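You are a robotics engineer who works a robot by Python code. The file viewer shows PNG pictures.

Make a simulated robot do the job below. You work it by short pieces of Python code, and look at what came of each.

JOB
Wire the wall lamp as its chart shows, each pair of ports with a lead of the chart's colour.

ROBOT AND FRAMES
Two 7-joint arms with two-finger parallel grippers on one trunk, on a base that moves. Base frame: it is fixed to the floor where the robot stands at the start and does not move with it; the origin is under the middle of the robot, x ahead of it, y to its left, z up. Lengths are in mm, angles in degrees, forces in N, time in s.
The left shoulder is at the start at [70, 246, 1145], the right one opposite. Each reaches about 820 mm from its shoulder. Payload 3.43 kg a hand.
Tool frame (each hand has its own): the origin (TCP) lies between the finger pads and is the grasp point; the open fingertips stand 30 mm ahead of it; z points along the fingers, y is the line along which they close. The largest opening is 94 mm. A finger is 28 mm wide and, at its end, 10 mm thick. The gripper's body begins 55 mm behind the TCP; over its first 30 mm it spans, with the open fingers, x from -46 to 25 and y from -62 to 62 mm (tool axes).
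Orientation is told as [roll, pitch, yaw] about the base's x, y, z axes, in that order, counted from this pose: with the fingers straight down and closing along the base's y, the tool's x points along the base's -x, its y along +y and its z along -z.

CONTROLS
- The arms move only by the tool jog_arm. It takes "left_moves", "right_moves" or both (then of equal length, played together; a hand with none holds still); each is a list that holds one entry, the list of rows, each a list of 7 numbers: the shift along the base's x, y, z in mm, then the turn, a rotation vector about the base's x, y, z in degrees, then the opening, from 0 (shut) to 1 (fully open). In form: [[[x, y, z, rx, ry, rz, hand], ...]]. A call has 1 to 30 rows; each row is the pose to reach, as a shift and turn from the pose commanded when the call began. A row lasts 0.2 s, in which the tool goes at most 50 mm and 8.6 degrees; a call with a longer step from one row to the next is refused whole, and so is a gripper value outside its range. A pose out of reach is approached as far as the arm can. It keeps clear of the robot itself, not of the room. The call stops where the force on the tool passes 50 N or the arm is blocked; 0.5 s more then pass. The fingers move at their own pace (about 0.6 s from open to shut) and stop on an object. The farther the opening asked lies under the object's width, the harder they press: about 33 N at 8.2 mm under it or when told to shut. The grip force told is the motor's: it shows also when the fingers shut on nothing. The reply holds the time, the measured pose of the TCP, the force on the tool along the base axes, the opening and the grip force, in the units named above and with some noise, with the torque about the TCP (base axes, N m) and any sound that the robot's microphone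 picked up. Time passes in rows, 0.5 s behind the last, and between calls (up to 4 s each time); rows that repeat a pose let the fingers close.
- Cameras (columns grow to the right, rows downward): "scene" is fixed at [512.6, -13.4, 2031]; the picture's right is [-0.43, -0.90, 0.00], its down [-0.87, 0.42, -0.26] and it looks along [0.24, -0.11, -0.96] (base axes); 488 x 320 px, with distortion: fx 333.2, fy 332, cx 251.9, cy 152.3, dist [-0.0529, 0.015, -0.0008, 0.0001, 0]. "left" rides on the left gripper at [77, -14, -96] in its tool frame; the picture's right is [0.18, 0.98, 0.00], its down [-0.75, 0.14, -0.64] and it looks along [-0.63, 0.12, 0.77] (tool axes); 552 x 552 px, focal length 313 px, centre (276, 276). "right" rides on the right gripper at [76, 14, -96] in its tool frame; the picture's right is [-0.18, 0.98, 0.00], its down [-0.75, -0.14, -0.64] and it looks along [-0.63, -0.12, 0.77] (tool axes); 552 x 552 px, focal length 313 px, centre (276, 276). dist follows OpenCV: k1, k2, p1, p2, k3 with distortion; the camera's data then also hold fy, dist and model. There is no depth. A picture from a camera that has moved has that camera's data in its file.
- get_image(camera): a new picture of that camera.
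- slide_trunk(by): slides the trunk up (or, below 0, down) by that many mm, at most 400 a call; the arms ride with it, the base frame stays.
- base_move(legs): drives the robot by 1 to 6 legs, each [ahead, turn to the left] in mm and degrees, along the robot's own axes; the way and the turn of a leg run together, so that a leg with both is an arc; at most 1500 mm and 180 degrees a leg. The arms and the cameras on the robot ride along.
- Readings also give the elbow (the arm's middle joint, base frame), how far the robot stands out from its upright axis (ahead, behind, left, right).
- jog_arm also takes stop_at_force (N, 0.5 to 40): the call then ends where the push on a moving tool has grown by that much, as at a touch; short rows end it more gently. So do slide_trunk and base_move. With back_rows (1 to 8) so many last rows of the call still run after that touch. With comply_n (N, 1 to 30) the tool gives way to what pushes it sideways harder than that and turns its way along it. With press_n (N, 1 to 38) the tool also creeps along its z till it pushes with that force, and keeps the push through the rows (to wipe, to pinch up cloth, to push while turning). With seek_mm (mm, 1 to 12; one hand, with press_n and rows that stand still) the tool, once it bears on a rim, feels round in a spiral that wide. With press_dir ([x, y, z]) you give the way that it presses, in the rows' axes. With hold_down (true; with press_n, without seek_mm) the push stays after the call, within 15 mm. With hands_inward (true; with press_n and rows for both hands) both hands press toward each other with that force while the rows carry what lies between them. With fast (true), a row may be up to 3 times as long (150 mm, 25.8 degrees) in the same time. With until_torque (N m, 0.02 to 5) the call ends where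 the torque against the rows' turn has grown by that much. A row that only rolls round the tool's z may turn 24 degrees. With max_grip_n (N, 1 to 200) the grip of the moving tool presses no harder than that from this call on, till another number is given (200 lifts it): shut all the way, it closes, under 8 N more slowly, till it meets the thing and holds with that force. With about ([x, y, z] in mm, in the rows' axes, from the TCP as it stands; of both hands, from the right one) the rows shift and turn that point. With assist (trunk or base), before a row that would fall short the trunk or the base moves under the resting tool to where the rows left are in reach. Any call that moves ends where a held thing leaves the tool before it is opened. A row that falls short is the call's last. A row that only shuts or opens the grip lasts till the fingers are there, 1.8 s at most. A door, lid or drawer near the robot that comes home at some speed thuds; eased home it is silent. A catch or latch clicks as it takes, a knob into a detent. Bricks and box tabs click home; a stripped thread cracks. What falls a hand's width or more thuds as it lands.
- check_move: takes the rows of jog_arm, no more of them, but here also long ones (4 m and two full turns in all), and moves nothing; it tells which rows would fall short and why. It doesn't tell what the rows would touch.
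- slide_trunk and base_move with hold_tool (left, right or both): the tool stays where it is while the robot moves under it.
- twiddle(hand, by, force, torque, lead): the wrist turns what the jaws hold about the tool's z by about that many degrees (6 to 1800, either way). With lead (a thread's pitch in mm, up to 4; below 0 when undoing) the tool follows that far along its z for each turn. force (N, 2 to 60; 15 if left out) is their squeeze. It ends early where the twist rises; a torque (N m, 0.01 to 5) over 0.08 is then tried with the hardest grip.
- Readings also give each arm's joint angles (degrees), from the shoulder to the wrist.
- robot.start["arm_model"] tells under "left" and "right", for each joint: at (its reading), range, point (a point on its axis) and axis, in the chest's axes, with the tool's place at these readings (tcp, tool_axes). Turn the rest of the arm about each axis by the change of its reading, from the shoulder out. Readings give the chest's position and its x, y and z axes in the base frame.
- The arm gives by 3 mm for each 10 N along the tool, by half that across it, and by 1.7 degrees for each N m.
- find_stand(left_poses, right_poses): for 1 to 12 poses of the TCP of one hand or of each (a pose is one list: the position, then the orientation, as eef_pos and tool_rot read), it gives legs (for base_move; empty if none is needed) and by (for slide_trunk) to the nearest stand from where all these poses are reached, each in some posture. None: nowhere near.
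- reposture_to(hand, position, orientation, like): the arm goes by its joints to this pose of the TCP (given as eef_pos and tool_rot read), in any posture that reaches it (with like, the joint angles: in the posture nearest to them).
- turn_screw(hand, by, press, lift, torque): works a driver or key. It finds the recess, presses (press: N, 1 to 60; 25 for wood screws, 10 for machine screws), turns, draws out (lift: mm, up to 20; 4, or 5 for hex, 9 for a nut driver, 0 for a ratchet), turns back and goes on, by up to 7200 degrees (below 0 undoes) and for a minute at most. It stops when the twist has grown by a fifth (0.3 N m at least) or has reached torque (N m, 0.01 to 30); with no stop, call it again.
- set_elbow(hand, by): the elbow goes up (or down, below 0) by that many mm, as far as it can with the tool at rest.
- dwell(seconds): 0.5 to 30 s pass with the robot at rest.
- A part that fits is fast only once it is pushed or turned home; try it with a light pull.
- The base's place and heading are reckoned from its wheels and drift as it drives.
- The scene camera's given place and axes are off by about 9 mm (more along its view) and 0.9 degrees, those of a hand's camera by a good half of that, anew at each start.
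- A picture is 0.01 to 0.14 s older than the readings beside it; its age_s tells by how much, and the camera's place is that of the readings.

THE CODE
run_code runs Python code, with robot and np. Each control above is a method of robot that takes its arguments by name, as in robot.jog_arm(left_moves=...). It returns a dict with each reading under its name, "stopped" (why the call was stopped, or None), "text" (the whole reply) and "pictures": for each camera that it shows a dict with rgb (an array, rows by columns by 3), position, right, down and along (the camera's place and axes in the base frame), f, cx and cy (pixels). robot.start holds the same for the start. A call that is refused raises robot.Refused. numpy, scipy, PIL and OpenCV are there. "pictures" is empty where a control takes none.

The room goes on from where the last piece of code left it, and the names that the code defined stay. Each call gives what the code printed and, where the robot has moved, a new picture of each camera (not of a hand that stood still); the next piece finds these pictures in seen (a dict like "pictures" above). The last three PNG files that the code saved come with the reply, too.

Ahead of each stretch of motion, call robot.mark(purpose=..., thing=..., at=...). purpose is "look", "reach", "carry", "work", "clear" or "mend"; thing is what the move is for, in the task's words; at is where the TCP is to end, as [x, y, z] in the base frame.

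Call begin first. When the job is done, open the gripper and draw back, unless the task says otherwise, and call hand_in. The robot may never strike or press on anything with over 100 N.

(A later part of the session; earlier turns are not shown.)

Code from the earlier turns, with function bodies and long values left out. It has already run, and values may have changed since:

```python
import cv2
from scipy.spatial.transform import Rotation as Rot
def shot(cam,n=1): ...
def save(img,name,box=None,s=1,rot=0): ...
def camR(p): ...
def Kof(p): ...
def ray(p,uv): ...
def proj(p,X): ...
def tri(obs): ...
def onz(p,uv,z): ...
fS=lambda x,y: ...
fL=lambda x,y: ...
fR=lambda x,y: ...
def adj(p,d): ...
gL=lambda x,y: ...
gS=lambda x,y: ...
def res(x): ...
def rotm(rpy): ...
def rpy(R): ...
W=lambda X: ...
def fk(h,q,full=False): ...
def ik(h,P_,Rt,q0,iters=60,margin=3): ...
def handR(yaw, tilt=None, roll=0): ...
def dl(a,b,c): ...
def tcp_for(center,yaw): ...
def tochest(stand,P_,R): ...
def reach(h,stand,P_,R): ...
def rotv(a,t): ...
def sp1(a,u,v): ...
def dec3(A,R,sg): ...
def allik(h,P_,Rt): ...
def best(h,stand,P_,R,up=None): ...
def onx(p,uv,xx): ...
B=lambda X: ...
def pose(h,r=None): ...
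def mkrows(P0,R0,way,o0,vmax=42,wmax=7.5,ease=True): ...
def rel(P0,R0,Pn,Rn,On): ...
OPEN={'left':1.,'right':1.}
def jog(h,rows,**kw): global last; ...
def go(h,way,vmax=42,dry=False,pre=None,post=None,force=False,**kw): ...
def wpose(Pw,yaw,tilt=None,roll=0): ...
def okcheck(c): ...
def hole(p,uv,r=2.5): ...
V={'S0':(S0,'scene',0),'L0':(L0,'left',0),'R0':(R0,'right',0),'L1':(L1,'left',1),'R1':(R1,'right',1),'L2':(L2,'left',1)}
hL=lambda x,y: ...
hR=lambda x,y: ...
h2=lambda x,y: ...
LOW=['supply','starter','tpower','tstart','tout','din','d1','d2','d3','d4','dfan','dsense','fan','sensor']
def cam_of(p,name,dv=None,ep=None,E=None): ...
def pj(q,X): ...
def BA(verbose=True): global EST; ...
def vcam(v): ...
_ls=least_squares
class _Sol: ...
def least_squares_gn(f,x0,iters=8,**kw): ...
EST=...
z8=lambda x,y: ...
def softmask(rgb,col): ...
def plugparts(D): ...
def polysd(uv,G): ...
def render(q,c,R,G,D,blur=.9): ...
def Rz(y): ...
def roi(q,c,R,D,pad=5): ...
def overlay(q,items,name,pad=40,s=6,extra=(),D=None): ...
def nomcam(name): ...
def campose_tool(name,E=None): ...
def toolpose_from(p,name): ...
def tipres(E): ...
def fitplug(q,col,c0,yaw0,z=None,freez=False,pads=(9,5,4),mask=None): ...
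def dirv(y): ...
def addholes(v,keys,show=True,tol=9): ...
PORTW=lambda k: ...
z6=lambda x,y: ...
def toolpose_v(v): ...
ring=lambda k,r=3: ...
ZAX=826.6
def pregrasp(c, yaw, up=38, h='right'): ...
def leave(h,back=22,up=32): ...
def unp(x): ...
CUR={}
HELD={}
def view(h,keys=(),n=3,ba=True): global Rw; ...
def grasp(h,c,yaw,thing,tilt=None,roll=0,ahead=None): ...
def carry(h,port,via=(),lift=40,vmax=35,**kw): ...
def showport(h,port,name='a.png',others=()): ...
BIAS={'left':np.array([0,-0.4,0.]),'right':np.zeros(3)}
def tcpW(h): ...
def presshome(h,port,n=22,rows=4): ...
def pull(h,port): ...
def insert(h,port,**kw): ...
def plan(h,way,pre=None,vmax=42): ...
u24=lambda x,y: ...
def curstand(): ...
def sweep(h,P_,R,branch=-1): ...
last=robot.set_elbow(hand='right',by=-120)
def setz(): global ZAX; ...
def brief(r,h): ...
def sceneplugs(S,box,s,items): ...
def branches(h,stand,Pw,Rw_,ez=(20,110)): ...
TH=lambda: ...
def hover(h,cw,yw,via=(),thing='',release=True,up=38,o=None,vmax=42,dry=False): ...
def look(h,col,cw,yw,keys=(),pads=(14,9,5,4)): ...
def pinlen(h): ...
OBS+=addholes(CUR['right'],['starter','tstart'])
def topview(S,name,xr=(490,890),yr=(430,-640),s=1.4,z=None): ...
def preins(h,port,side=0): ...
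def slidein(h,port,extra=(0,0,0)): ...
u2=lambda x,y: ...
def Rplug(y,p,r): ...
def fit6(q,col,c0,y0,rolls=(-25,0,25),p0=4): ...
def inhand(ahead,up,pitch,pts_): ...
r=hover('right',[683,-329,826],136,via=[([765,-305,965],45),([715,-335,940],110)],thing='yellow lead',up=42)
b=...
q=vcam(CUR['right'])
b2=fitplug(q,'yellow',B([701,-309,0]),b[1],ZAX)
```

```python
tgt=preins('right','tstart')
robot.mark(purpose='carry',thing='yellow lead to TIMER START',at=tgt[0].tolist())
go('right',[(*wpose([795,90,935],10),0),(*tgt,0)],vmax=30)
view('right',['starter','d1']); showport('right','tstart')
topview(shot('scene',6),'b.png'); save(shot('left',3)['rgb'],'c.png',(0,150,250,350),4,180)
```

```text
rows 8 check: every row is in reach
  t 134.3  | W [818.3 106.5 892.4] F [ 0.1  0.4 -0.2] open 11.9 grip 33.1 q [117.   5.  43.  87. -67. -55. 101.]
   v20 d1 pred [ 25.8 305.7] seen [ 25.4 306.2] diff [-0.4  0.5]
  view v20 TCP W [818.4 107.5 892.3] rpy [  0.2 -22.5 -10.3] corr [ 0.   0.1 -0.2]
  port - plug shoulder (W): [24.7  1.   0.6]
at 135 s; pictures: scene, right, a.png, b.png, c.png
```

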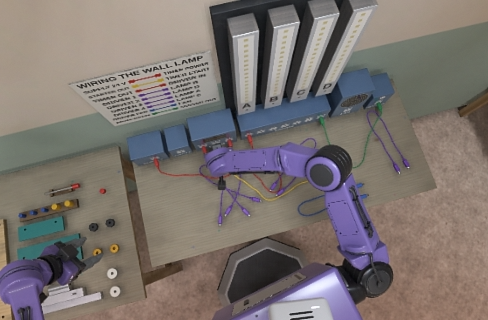

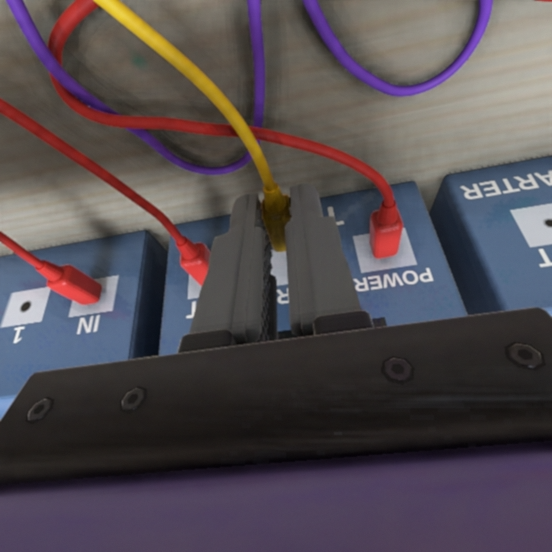

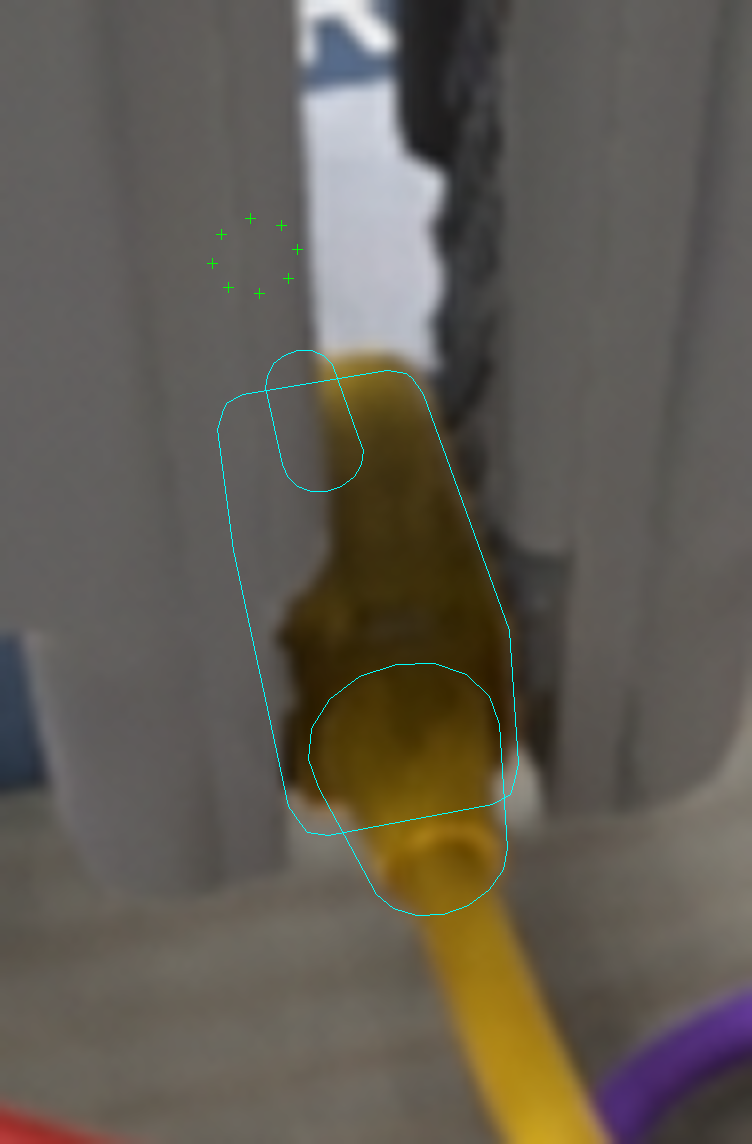

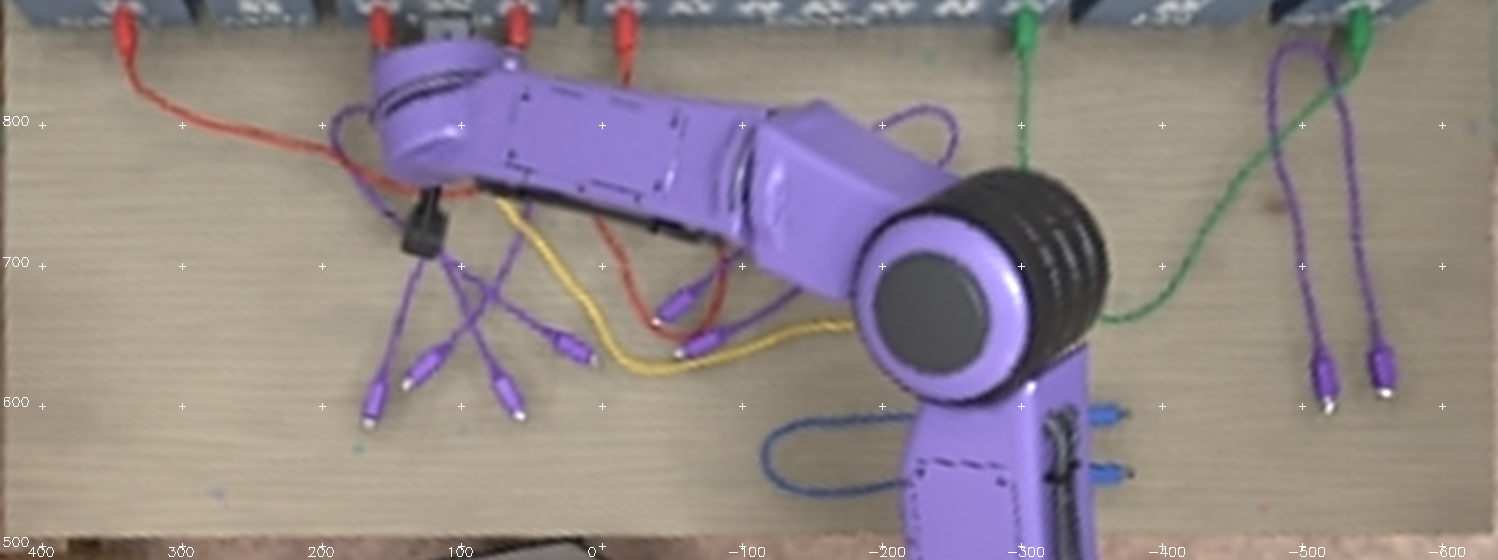

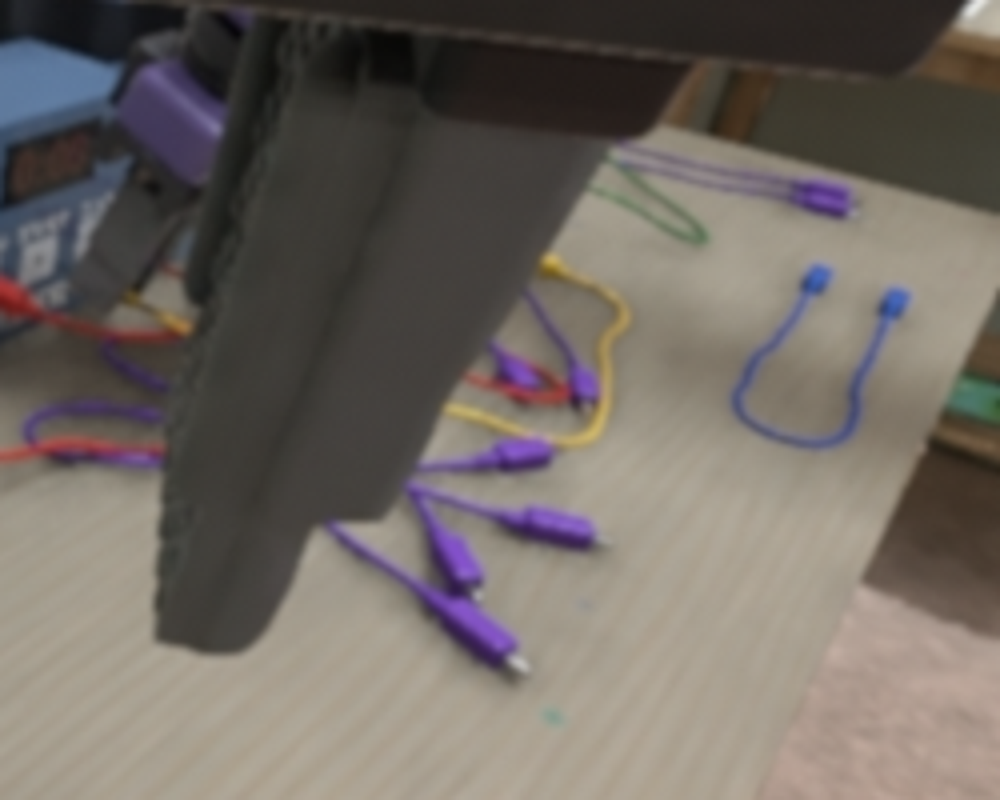

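```python
HELD['right'].update(up=26.9,ahead=29.5)
insert('right','tstart')
Lp=shot('left',4); lq=cam_of(Lp,'left'); f4=lambda x,y:(250-(x+.5)/4-.5,350-(y+.5)/4-.5)
for uv in [(548,262),(585,280),(622,305)]: print(W(onz(lq,f4(*uv),ZAX)))
save(Lp['rgb'],'c.png',(40,230,160,330),8,180)
sd=curstand()
for y in (-70,-55,-40):
    qq,mg,el=allik('right',*tochest(sd,np.array([700,-255,853.]),handR(y))); k=np.where((qq[:,5]<0)&(qq[:,0]>0))[0]
    print(y); [print('   ',qq[i].round(),round(mg[i]),el[i].round()) for i in k[::4]]
```

```text
t 137.3  | W [836.8 109.2 891.5] F [-5.5 -0.3 -2.8] open 11.9 grip 32.9 q [115.   4.  43.  82. -65. -56.  98.]
  from home [-6.2  0.3 -1.1]
  t 138.6  | W [842.8 109.  890.7] F [-11.2   0.2  -2. ] open 11.9 grip 33.3 q [114.   4.  43.  80. -63. -57.  95.]
   > heard: snap
  from home [ 0.5  0.9 -0.6]
  t 140.1  | W [842.4 109.  890.2] F [ 2.5  1.4 -2.4] open 11.9 grip 33.1 q [115.   4.  42.  82. -65. -56.  97.]
  after pull: moved [-0.1 -0.4 -1.3] F [ 2.5  1.4 -2.4]
HOLDS
[ 719.9 -225.6  826.1]
[ 694.4 -217.7  826.1]
[ 666.8 -199.6  826.1]
-70
    [138.  -6. -13. 126. -47. -13. 128.] 17 [ 285. -220.  195.]
    [141.   8.  -7. 126. -71. -27. 151.] 18 [ 274. -292.  202.]
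    [142.  23.  -2. 126. -78. -43. 158.] 14 [ 257. -362.  191.]
    [142.  38.   3. 126. -82. -59. 162.] 10 [ 234. -424.  161.]
    [139.  53.  11. 126. -84. -74. 164.] 8 [ 208. -475.  115.]
    [130.  68.  24. 126. -85. -90. 165.] 7 [ 181. -509.   58.]
    [  93.   79.   66.  126.  -86. -106.  166.] 6 [ 154. -525.   -8.]
    [  25.   75.  138.  126.  -87. -122.  167.] 5 [ 129. -521.  -77.]
    [137. -10. -14. 126. -32. -11. 114.] 13 [ 286. -203.  190.]
-55
    [139.  -5. -14. 129. -96.  -8. 158.] 14 [ 281. -228.  200.]
    [142.  10.  -9. 129. -93. -24. 154.] 15 [ 268. -301.  206.]
    [144.  25.  -4. 129. -92. -39. 153.] 15 [ 248. -371.  194.]
    [145.  40.   0. 129. -93. -55. 152.] 15 [ 222. -433.  163.]
    [143.  56.   6. 129. -93. -70. 151.] 15 [ 193. -483.  116.]
    [136.  70.  17. 129. -94. -85. 150.] 15 [ 163. -516.   57.]
    [  92.   83.   66.  129.  -94. -100.  149.] 15 [ 134. -530.  -10.]
    [135. -19. -20. 129. 100.  -7. -29.] 4 [ 286. -159.  175.]
-40
    [ 140.   -3.  -15.  132. -156.  -10. -157.] 8 [ 278. -239.  203.]
    [ 145.   20.   -9.  132. -110.  -28.  152.] 12 [ 250. -348.  205.]
    [ 147.   35.   -6.  132. -104.  -42.  144.] 12 [ 223. -414.  182.]
    [ 148.   50.   -2.  132. -102.  -57.  139.] 12 [ 192. -469.  142.]
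    [ 148.   65.    2.  132. -101.  -71.  136.] 12 [ 159. -509.   88.]
    [ 141.   81.   14.  132. -101.  -86.  133.] 12 [ 126. -531.   24.]
    [134. -21. -22. 132. 131. -18. -69.] 2 [ 287. -152.  169.]
    [ 169.  104.   -8.  132. -103. -106.  128.] 1 [  85. -525.  -80.]
    [ 166.  120.   -1.  132. -105. -118.  124.] 4 [  65. -497. -147.]
    [ 167.  135.    3.  132. -109. -129.  118.] 3 [  53. -452. -205.]
at 140 s; pictures: scene, right, c.png
```

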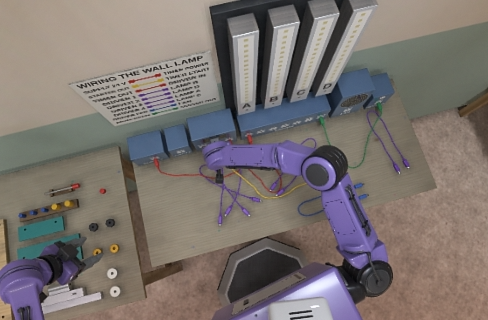

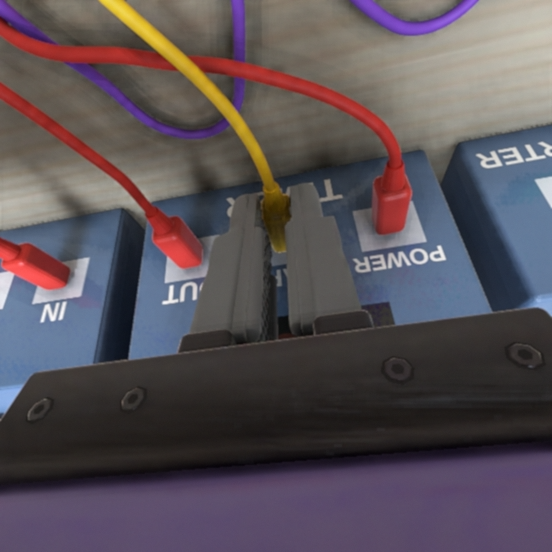

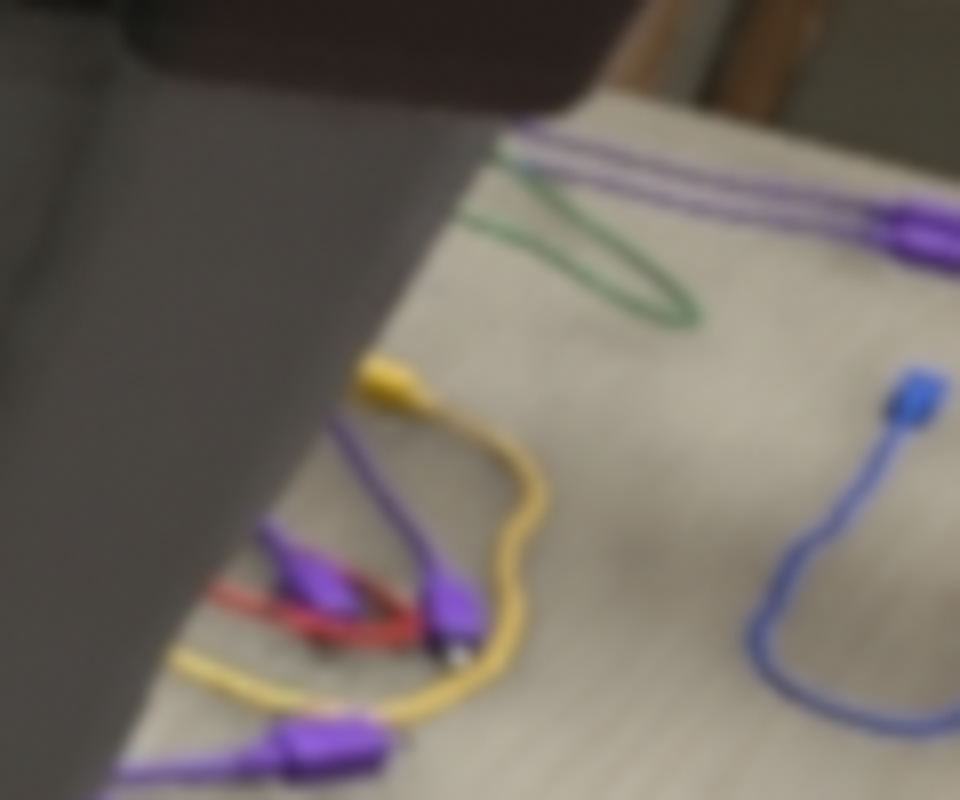

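```python
BIAS['right']=np.array([0,0.5,-0.9])
r=hover('right',[722,-226,826],-12,via=[([760,-40,950],-5),([715,-180,925],-10)],thing='yellow lead, other plug',up=42)
if r and not r['stopped']: b=look('right','yellow',[722,-226,826],-12,keys=['d1','d2','dfan'][:0]); topview(shot('scene',6),'c.png')
```

```text
rows 13 check: every row is in reach
  t 143.9  | W [ 703.3 -223.9  897. ] F [0.3 0.3 0.3] open 24.7 grip 0.0 q [ 163.   54.   -7.  137. -101.  -51.  106.]
  view v21 TCP W [ 703.1 -221.9  897.4] rpy [  0.2 -23.1 -23. ] corr [0. 0. 0.]
  plug W [ 759.8 -238.2  826.1] yaw -19.8 rms 0.758
at 144 s; pictures: scene, right, a.png, b.png, c.png
```

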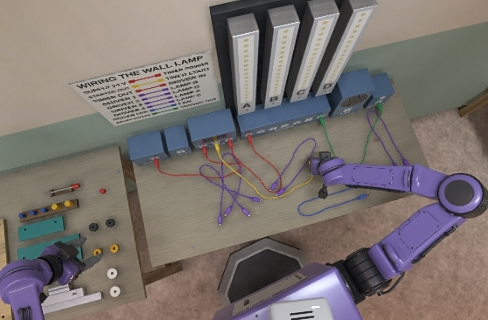

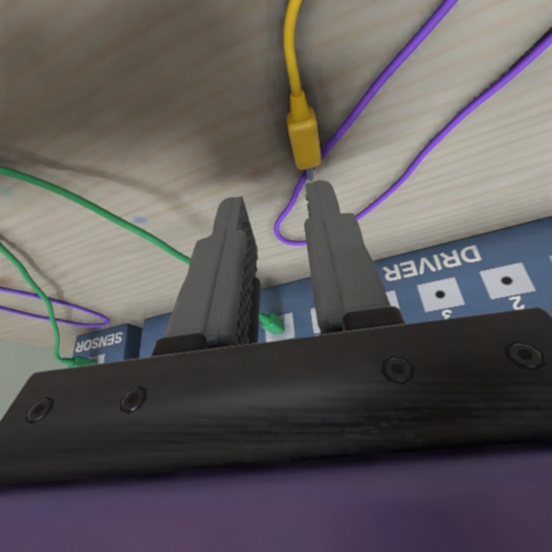

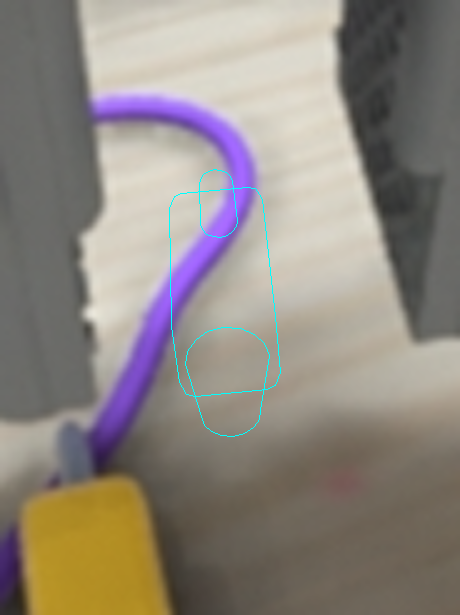

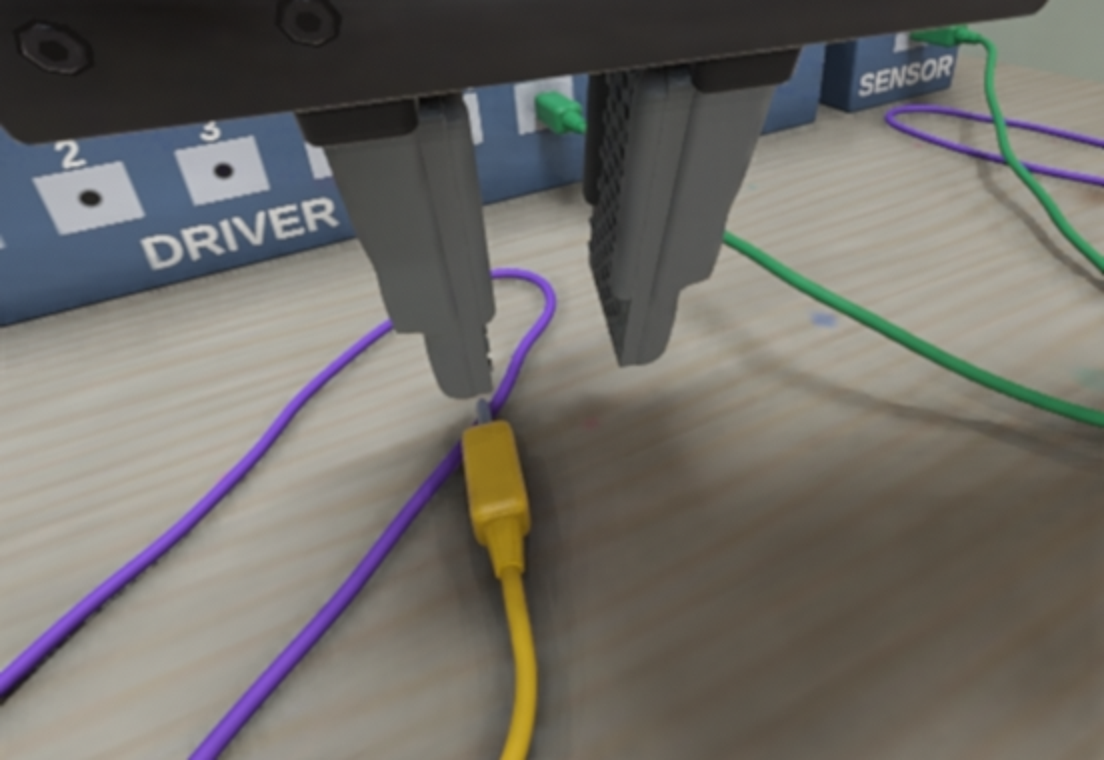

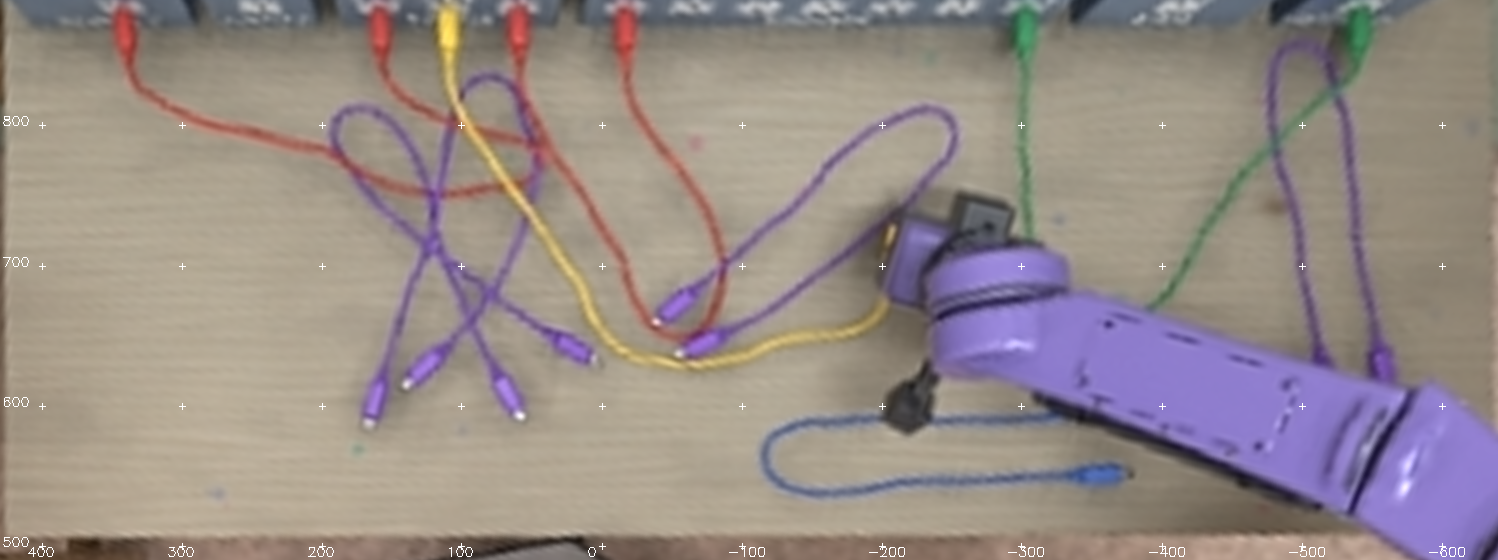

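```python
def findplug(q,col,cw,rad=60):
    M=(softmask(q['rgb'],col)>.5).astype(np.uint8); D=cv2.distanceTransform(M,cv2.DIST_L2,5); u0=pj(q,B(cw))[0]
    yy,xx=np.mgrid[:552,:552]; dist=np.hypot(xx-u0[0],yy-u0[1]); S=cv2.GaussianBlur(D,(0,0),3)*(dist<rad)-dist*0.035
    j=np.unravel_index(S.argmax(),S.shape); return onz(q,(j[1],j[0]),ZAX)
def look(h,col,cw,yw,keys=(),new=True,rad=60):
    v=view(h,keys) if new else CUR[h]; setz(); q=vcam(v); c0=findplug(q,col,cw,rad)
    b=min([fitplug(q,col,c0,yw+TH()+dy,ZAX) for dy in (0,-15,15)],key=lambda t:t[2]); print('  plug W',W(b[0]),'yaw',round(b[1]-TH(),1),'rms',round(b[2],3))
    overlay(q,[(b[0],Rz(b[1]))],'a.png',35,5); save(q['rgb'],'b.png',(0,0,552,380),2,180); return b
def near(h,b,col,z=2.,win=(-32,14,5.5,34)):
    """cable points of a colour beside the plug, as (along,left)"""
    q=vcam(CUR[h]); al,la=np.meshgrid(np.arange(win[0],win[1],1.),np.arange(-win[3],win[3]+.1,1.)); X=np.r_[b[0][:2],ZAX-6.2+z]+np.stack([al,la,0*al],-1).reshape(-1,3)@Rz(b[1]).T
    uv=pj(q,X).round().astype(int).clip(0,551); M=softmask(q['rgb'],col)[uv[:,1],uv[:,0]].reshape(al.shape)>.6
    for l in (26,22,18,14,10,-10,-14,-18,-22,-26):
        i=int(l+win[3]); a=al[i][M[i]]
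        if len(a): print('    ',col,'at left',l,'along',a.min(),'..',a.max())
v=CUR['right']; OBS+=addholes(v,['d2','d3']); BA(False); Rw=Rot.from_euler('z',EST['g'][2],degrees=True).as_matrix()
b=look('right','yellow',[715,-208,826],-12,new=False); near('right',b,'purple'); print(W(toolpose_v(v)[0]))
```

```text
v21 d2 pred [505.5 279. ] seen [506.3 280.2] diff [0.8 1.3]
   v21 d3 pred [439. 293.] seen [439.7 294. ] diff [0.7 1. ]
  plug W [ 716.7 -208.4  826.1] yaw -10.6 rms 0.097
     purple at left 26 along -8.0 .. -2.0
     purple at left 22 along -3.0 .. 4.0
     purple at left 18 along 2.0 .. 7.0
     purple at left 14 along 5.0 .. 13.0
     purple at left 10 along 10.0 .. 13.0
[ 702.9 -222.2  896.9]
at 144 s; pictures: a.png, b.png
```

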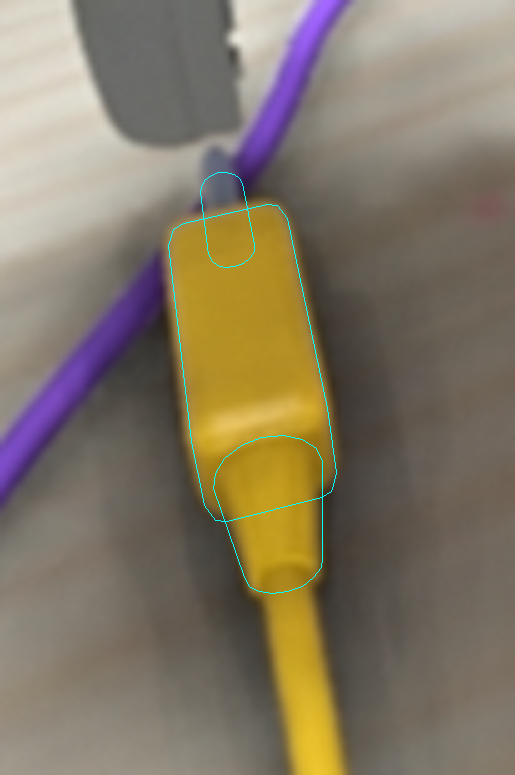

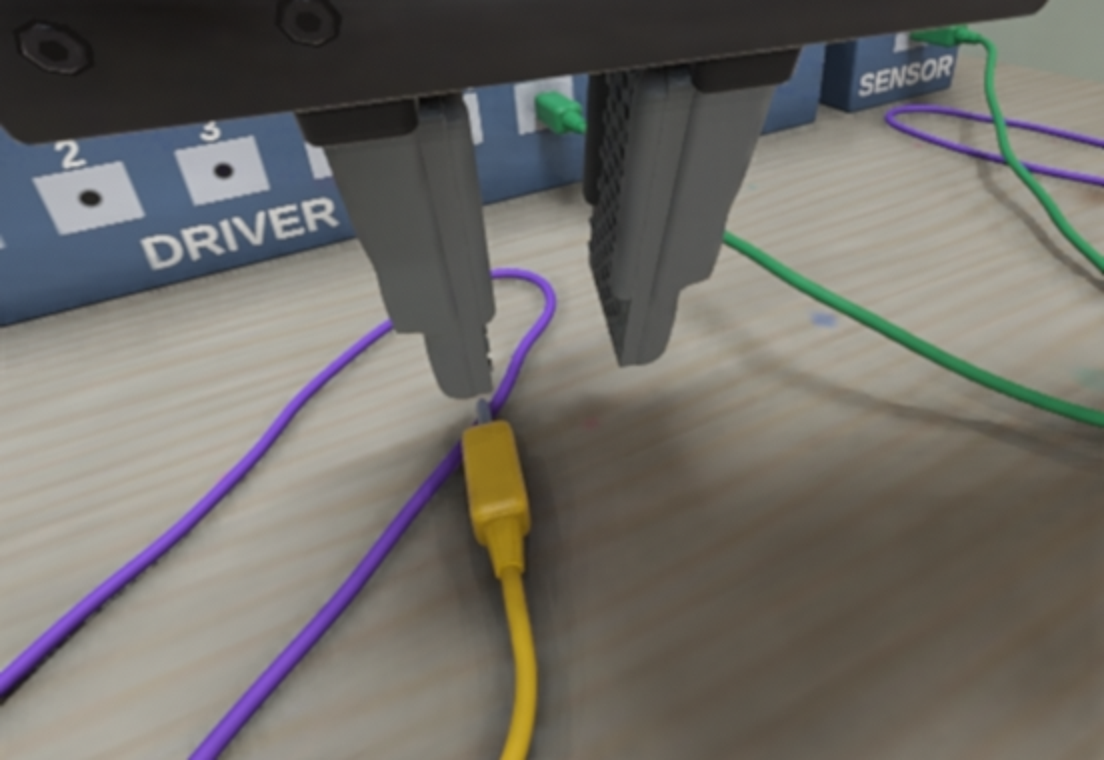

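```python
OPEN['right']=0.22
if grasp('right',b[0],b[1],'yellow lead'):
    carry('right','starter',via=[([720,-120,1000],-5),([745,90,1040],0),([785,225,960],0)],lift=55,vmax=35)
    view('right',[]); showport('right','starter'); topview(shot('scene',6),'b.png')
```

```text
descend [  1.8  16.5 -43.5] [-0.1  0.1  1.8]
  t 146.0  | W [ 701.7 -207.7  852.2] F [ 0.3 -0.4  0.7] open 11.8 grip 33.2 q [ 148.   56.    1.  135. -111.  -53.  114.]
  held {'up': np.float64(26.881670014359315), 'ahead': 28.8, 'thing': 'yellow lead'} z read 852.2
  rows 20 check: every row is in reach
  t 150.6  | W [817.4 241.1 894.6] F [ 0.6  0.5 -0.6] open 11.7 grip 33.4 q [108. -19.  44.  55. -49. -64.  95.]
  view v22 TCP W [816.7 242.1 894.5] rpy [  0.2 -23.  -10.6] corr [0. 0. 0.]
  port - plug shoulder (W): [26.2 -3.6 -2.2]
at 151 s; pictures: scene, right, a.png, b.png
```

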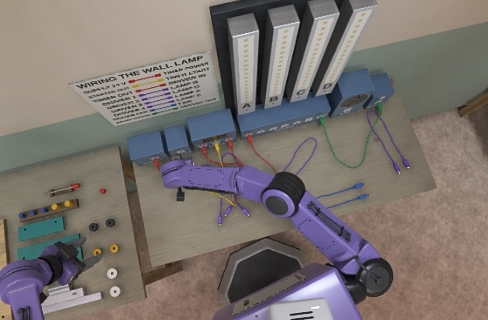

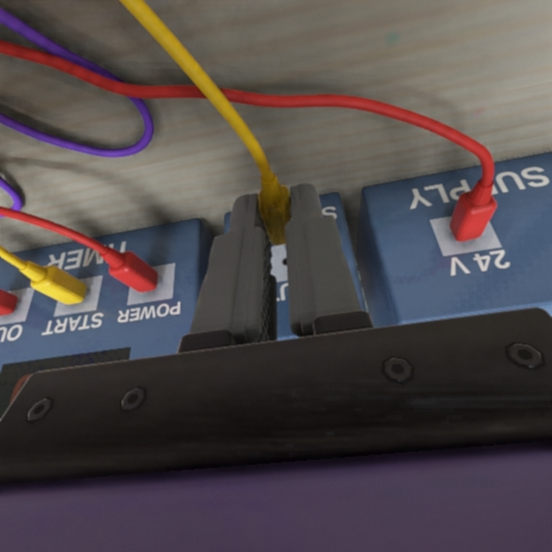

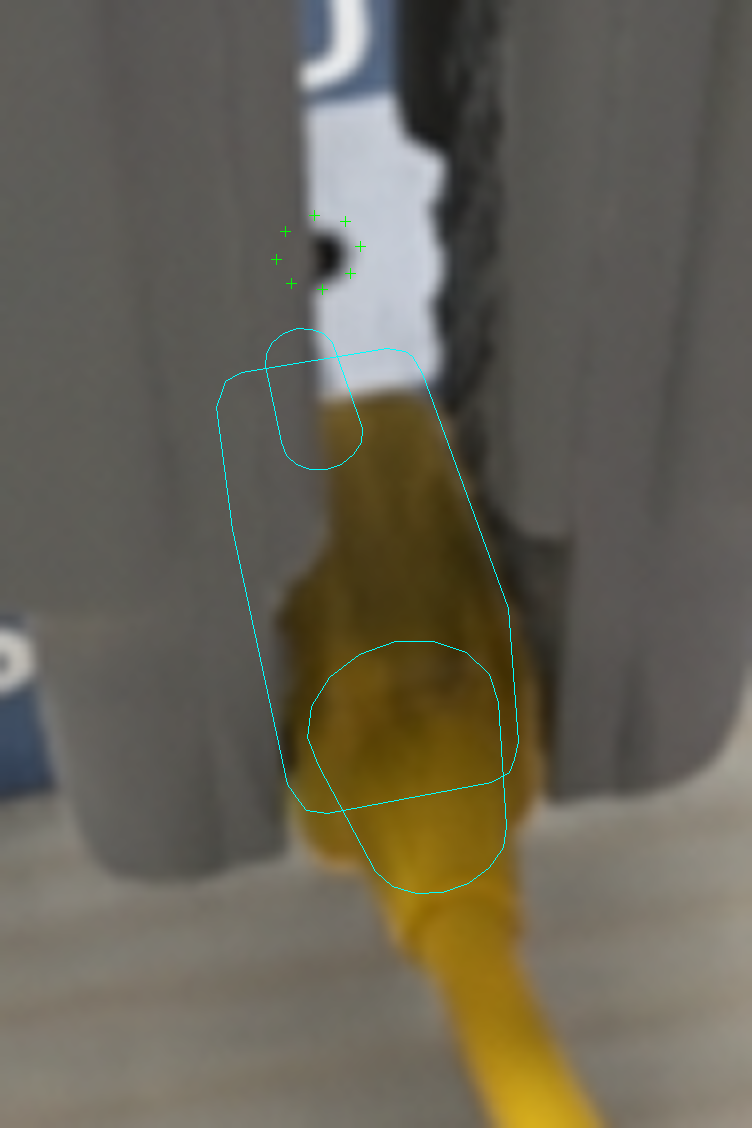

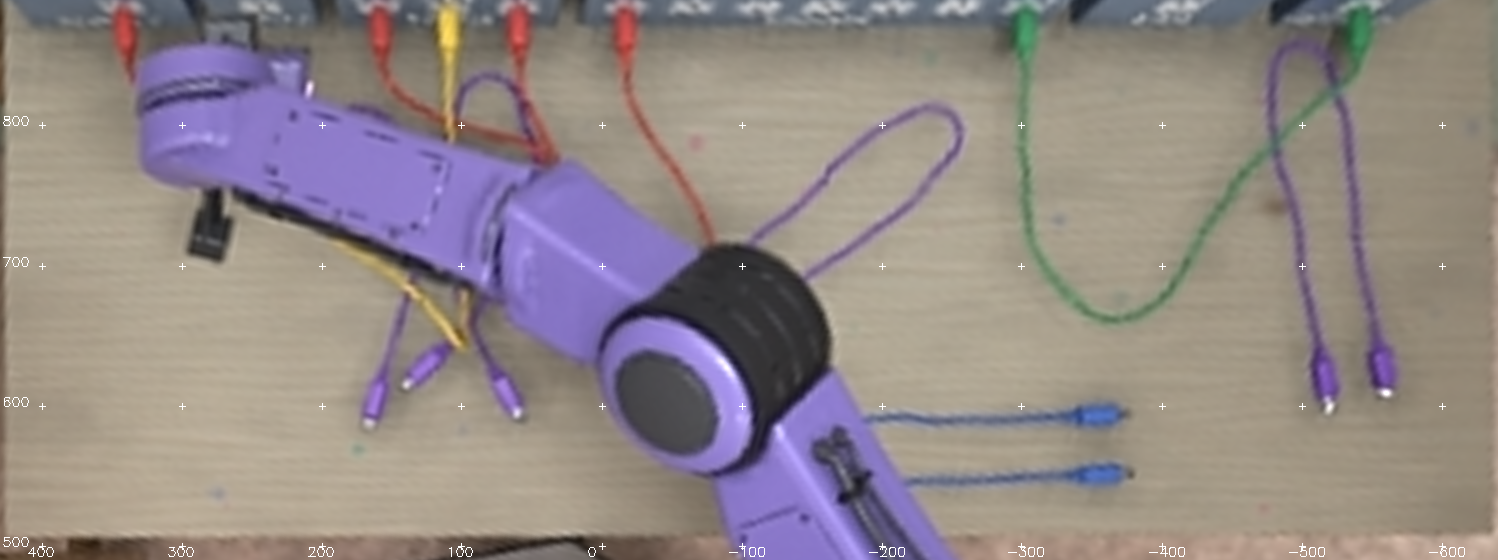

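```python
HELD['right'].update(up=26.6,ahead=22.6)
if slidein('right','starter'):
    print(last['text'].count('snap'))
    save(shot('right',2)['rgb'],'a.png',(180,130,380,330),4,180)
```

```text
t 152.9 STOP stopped in row 8 (right hand): the force on the tool changed by as much as was asked; the comma | W [835.4 237.  889.1] F [-2.1  0.  -0.1] open 11.7 grip 33.5 q [104. -18.  45.  50. -50. -67.  92.]
  from home [-14.4  -1.4  -2.1]
at 153 s; pictures: scene, right
```

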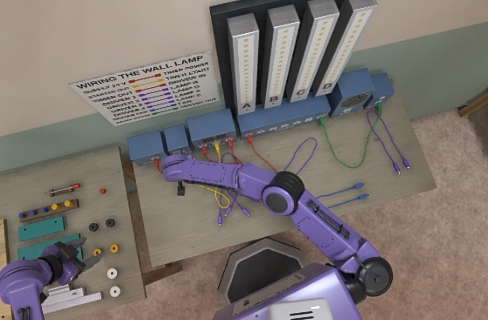

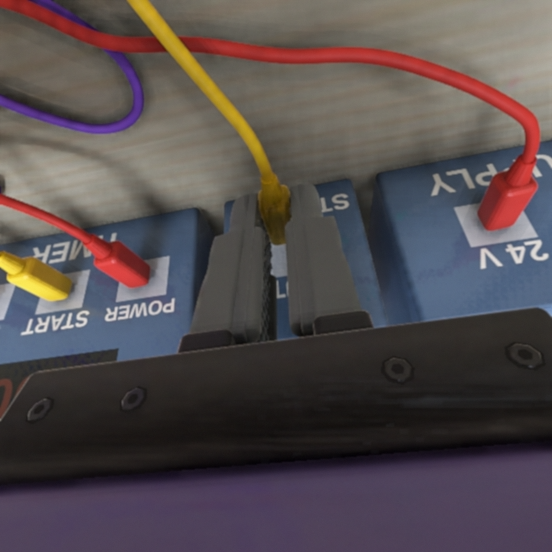

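```python
from scipy.ndimage import map_coordinates
PLATE=[14.1,11.8]
def plate_edges(q,search=5.):
    a=np.asarray(q['rgb'],float); g=a.mean(2); blue=(a[...,2]-a[...,0])/(a.sum(2)+10); out=[]
    for k in LOW:
        X=EST['X'][k]
        if (X-q['position'])@q['along']<60 or np.linalg.norm(X-q['position'])>330: continue
        for ax,sg in ((1,1),(1,-1),(2,1),(2,-1)):
            for t in np.linspace(-.8,.8,9):
                o=np.zeros(3); o[ax]=sg*PLATE[ax-1]; o[3-ax]=t*PLATE[2-ax]; e=np.zeros(3); e[3-ax]=1; n3=np.zeros(3); n3[ax]=sg
                u=pj(q,[X+B(o),X+B(o+e),X+B(o+n3)]); tg=u[1]-u[0]; n=np.array([tg[1],-tg[0]])/np.linalg.norm(tg); n*=np.sign(n@(u[2]-u[0]))
                if u[0].min()<8 or u[0].max()>543: continue
                s=np.arange(-search-2.5,search+2.6,.25); pp=u[0]+s[:,None]*n; pg=map_coordinates(g,pp.T[::-1],order=1); pb=map_coordinates(blue,pp.T[::-1],order=1); pr=map_coordinates(a[...,0],pp.T[::-1],order=1)
                dg=np.convolve(pr,[1,1,1,0,-1,-1,-1],'same')[10:-10]; i=dg.argmin()+10
                gi,go_=pr[i-9],pr[i+9]
                if gi<70 or gi<1.55*go_ or not(-.01<pb[i-9]<.07) or pb[i+9]<.09: continue
                seg=pr[i-9:i+10]; mid=(gi+go_)/2; j=np.where(seg<mid)[0][0]
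                if j==0: continue
                ss=s[i-9+j-1]+.25*(seg[j-1]-mid)/(seg[j-1]-seg[j]); out.append((X+B(o),u[0]+ss*n,n,ax,sg,k))
    return out
def refine(v,fitsize=False,store=True):
    p,name,ep=V[v]; dv=EST['v'].get(v,np.zeros(6)).copy(); hs=[o for o in OBS if o[0]==v]; ds=np.zeros(4)
    for it,se in enumerate((5.,2.5)):
        E_=plate_edges(cam_of(p,name,dv),se)
        if len(E_)<6: print('  few plate edges',len(E_)); return None
        X=np.array([e[0] for e in E_]); U=np.array([e[1] for e in E_]); N=np.array([e[2] for e in E_]); NN=np.array([B(np.eye(3)[e[3]]*e[4]) for e in E_]); ix=np.array([(e[3]-1)*2+(e[4]<0) for e in E_])
        def f(x):
            q=cam_of(p,name,x[:6]); r=[((pj(q,X+NN*(x[6:][ix][:,None] if fitsize else 0))-U)*N).sum(1)/.7,x[:6]/[1,1,1,.15,.15,.15],x[6:]/2]
            for o in hs: r.append((pj(q,EST['X'][o[1]])[0]-o[2])/o[3])
            return np.concatenate(r)
        s=_ls(f,np.r_[dv,ds],loss='soft_l1'); dv=s.x[:6]; ds=s.x[6:]
    old=W(toolpose_v(v)[0]); keep=EST['v'].get(v); EST['v'][v]=dv; new=W(toolpose_v(v)[0])
    if not store: EST['v'][v]=keep
    print('  plates:',len(E_),'edges, rms px',(np.sqrt(np.mean(s.fun[:len(E_)]**2))*.7).round(2),'TCP W',new,'change',new-old,ds.round(2).tolist() if fitsize else '')
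    return new
for vv in ('v3','v4','v9','v18','v11','v1'): refine(vv,True,False)
refine('v20',False,False); refine('v22',False,False)
v=view('right'); refine(v); print(HELD['right']['home'])
```

```text
plates: 151 edges, rms px 0.09 TCP W [822.9  59.8 890.6] change [-0.3 -0.   0.2] [0.13, 0.07, -0.04, -0.14]
  plates: 134 edges, rms px 0.1 TCP W [842.   60.6 892.1] change [-0.2  0.1  0.1] [0.16, 0.01, 0.0, -0.21]
  plates: 133 edges, rms px 0.14 TCP W [799.6 -88.8 890.1] change [-0.2 -0.1  0.1] [0.06, 0.08, -0.05, -0.14]
  plates: 112 edges, rms px 0.12 TCP W [ 816.2 -287.7  892.8] change [-0.4 -0.2  0.2] [-0.06, 0.18, -0.03, -0.14]
  plates: 108 edges, rms px 0.1 TCP W [800.2 259.8 893.1] change [-0.7  0.1  0.3] [0.26, 0.09, -0.03, -0.09]
  plates: 109 edges, rms px 0.13 TCP W [822.  158.2 891.3] change [-0.5  0.2  0.2] [0.23, 0.09, -0.01, -0.07]
  plates: 93 edges, rms px 0.16 TCP W [818.4 107.  892.2] change [ 0.  -0.5 -0.1] 
  plates: 75 edges, rms px 0.19 TCP W [816.6 241.9 894.9] change [-0.1 -0.2  0.4] 
  view v23 TCP W [834.7 237.7 889. ] rpy [ -0.  -22.3 -10.5] corr [0. 0. 0.]
  plates: 74 edges, rms px 0.21 TCP W [833.8 236.5 889.6] change [-0.9 -1.2  0.5] 
[849.  239.1 891.1]
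at 153 s; pictures: none, as the robot has not moved
```

```python
PLATE=[14.22,11.73]
h='right'; home=HELD[h]['home']; d=home-W(toolpose_v(v)[0]); d[1]-=0.3
robot.mark(purpose='work',thing='yellow lead into STARTER OUT',at=B(home).tolist())
xs=[-2,-2.5,-1.2]+list(np.linspace(0,d[0]-3,9))
rows=[[*B([x_,*(d[1:]*min(1,i))]),0,0,0,0] for i,x_ in enumerate(xs)]
r=jog(h,np.array(rows).round(3).tolist(),stop_at_force=9)
v=view('right'); p_=refine(v); print(p_-home)
```

```text
t 155.6  | W [842.7 239.  890.6] F [-6.3 -0.2  0.2] open 11.7 grip 32.8 q [102. -19.  45.  45. -49. -68.  89.]
  view v24 TCP W [843.  239.1 891.1] rpy [ -0.1 -22.4 -10.3] corr [0. 0. 0.]
  plates: 69 edges, rms px 0.09 TCP W [842.1 238.7 892.2] change [-0.9 -0.4  1.1] 
[-6.9 -0.4  1.1]
at 156 s; pictures: scene, right
```

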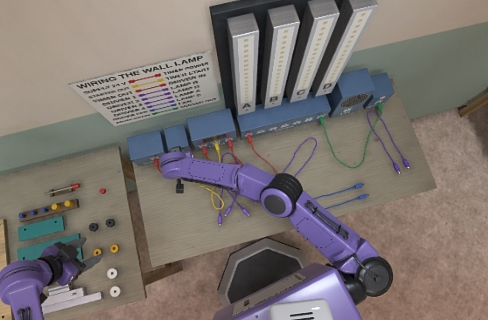

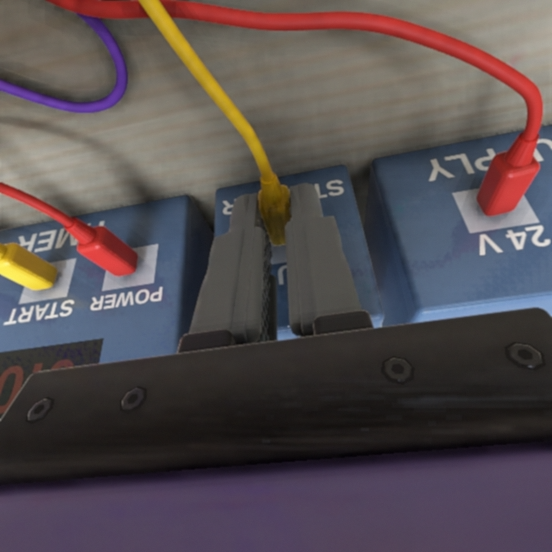

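```python
robot.mark(purpose='mend',thing='yellow lead, regrip farther back',at=(pose(h)[0]+B([-6,0,0])).tolist())
rows=[[*B([x_,0,0]),0,0,0,o] for x_,o in ((-2.5,0),(-2.5,0.17),(-5.5,0.17),(-8.5,0.17),(-8.5,0.17),(-8.5,0))]
r=jog(h,np.array(rows).round(3).tolist())
v=view('right'); p_=refine(v); HELD[h]['ahead']=22.6+(842.1-p_[0]); HELD[h]['home']=home-[HELD[h]['ahead']-22.6,0,0]; print(HELD[h])
showport(h,'starter')
if 10<r['right_opening']<13.5:
    robot.mark(purpose='work',thing='yellow lead into STARTER OUT',at=B(HELD[h]['home']).tolist())
    if presshome(h,'starter',rows=5): print('HOLDS' if pull(h,'starter') else 'PULL UNCLEAR')
    else: print('NO SNAP')
    save(shot('right',2)['rgb'],'b.png',(180,130,380,330),4,180)
```

```text
t 157.4  | W [838.1 239.5 891.2] F [0.9 0.5 0.5] open 11.8 grip 32.6 q [104. -19.  44.  48. -49. -67.  92.]
  view v25 TCP W [837.9 239.2 891.5] rpy [ -0.5 -23.  -10.7] corr [0. 0. 0.]
  plates: 71 edges, rms px 0.1 TCP W [837.6 238.8 891.5] change [-0.3 -0.4 -0. ] 
{'up': 26.6, 'ahead': np.float64(27.128502487478364), 'thing': 'yellow lead', 'home': array([844.5, 239.1, 891.1])}
  port - plug shoulder (W): [7.  0.  0.5]
  t 158.8  | W [844.5 239.7 891.6] F [-17.8  -4.1  -0.3] open 11.7 grip 32.6 q [101. -20.  45.  42. -47. -70.  88.]
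   > heard: snap
  from home [0.2 1.3 0.1]
  t 161.2 STOP stopped in row 8 (right hand): the force on the tool changed by as much as was asked; the comma | W [843.4 237.6 891.1] F [3.1 2.6 0.5] open 11.7 grip 32.7 q [103. -19.  44.  46. -48. -67.  90.]
  after pull: moved [-0.6 -1.4 -0.4] F [3.1 2.6 0.5]
HOLDS
at 161 s; pictures: scene, a.png, b.png
```

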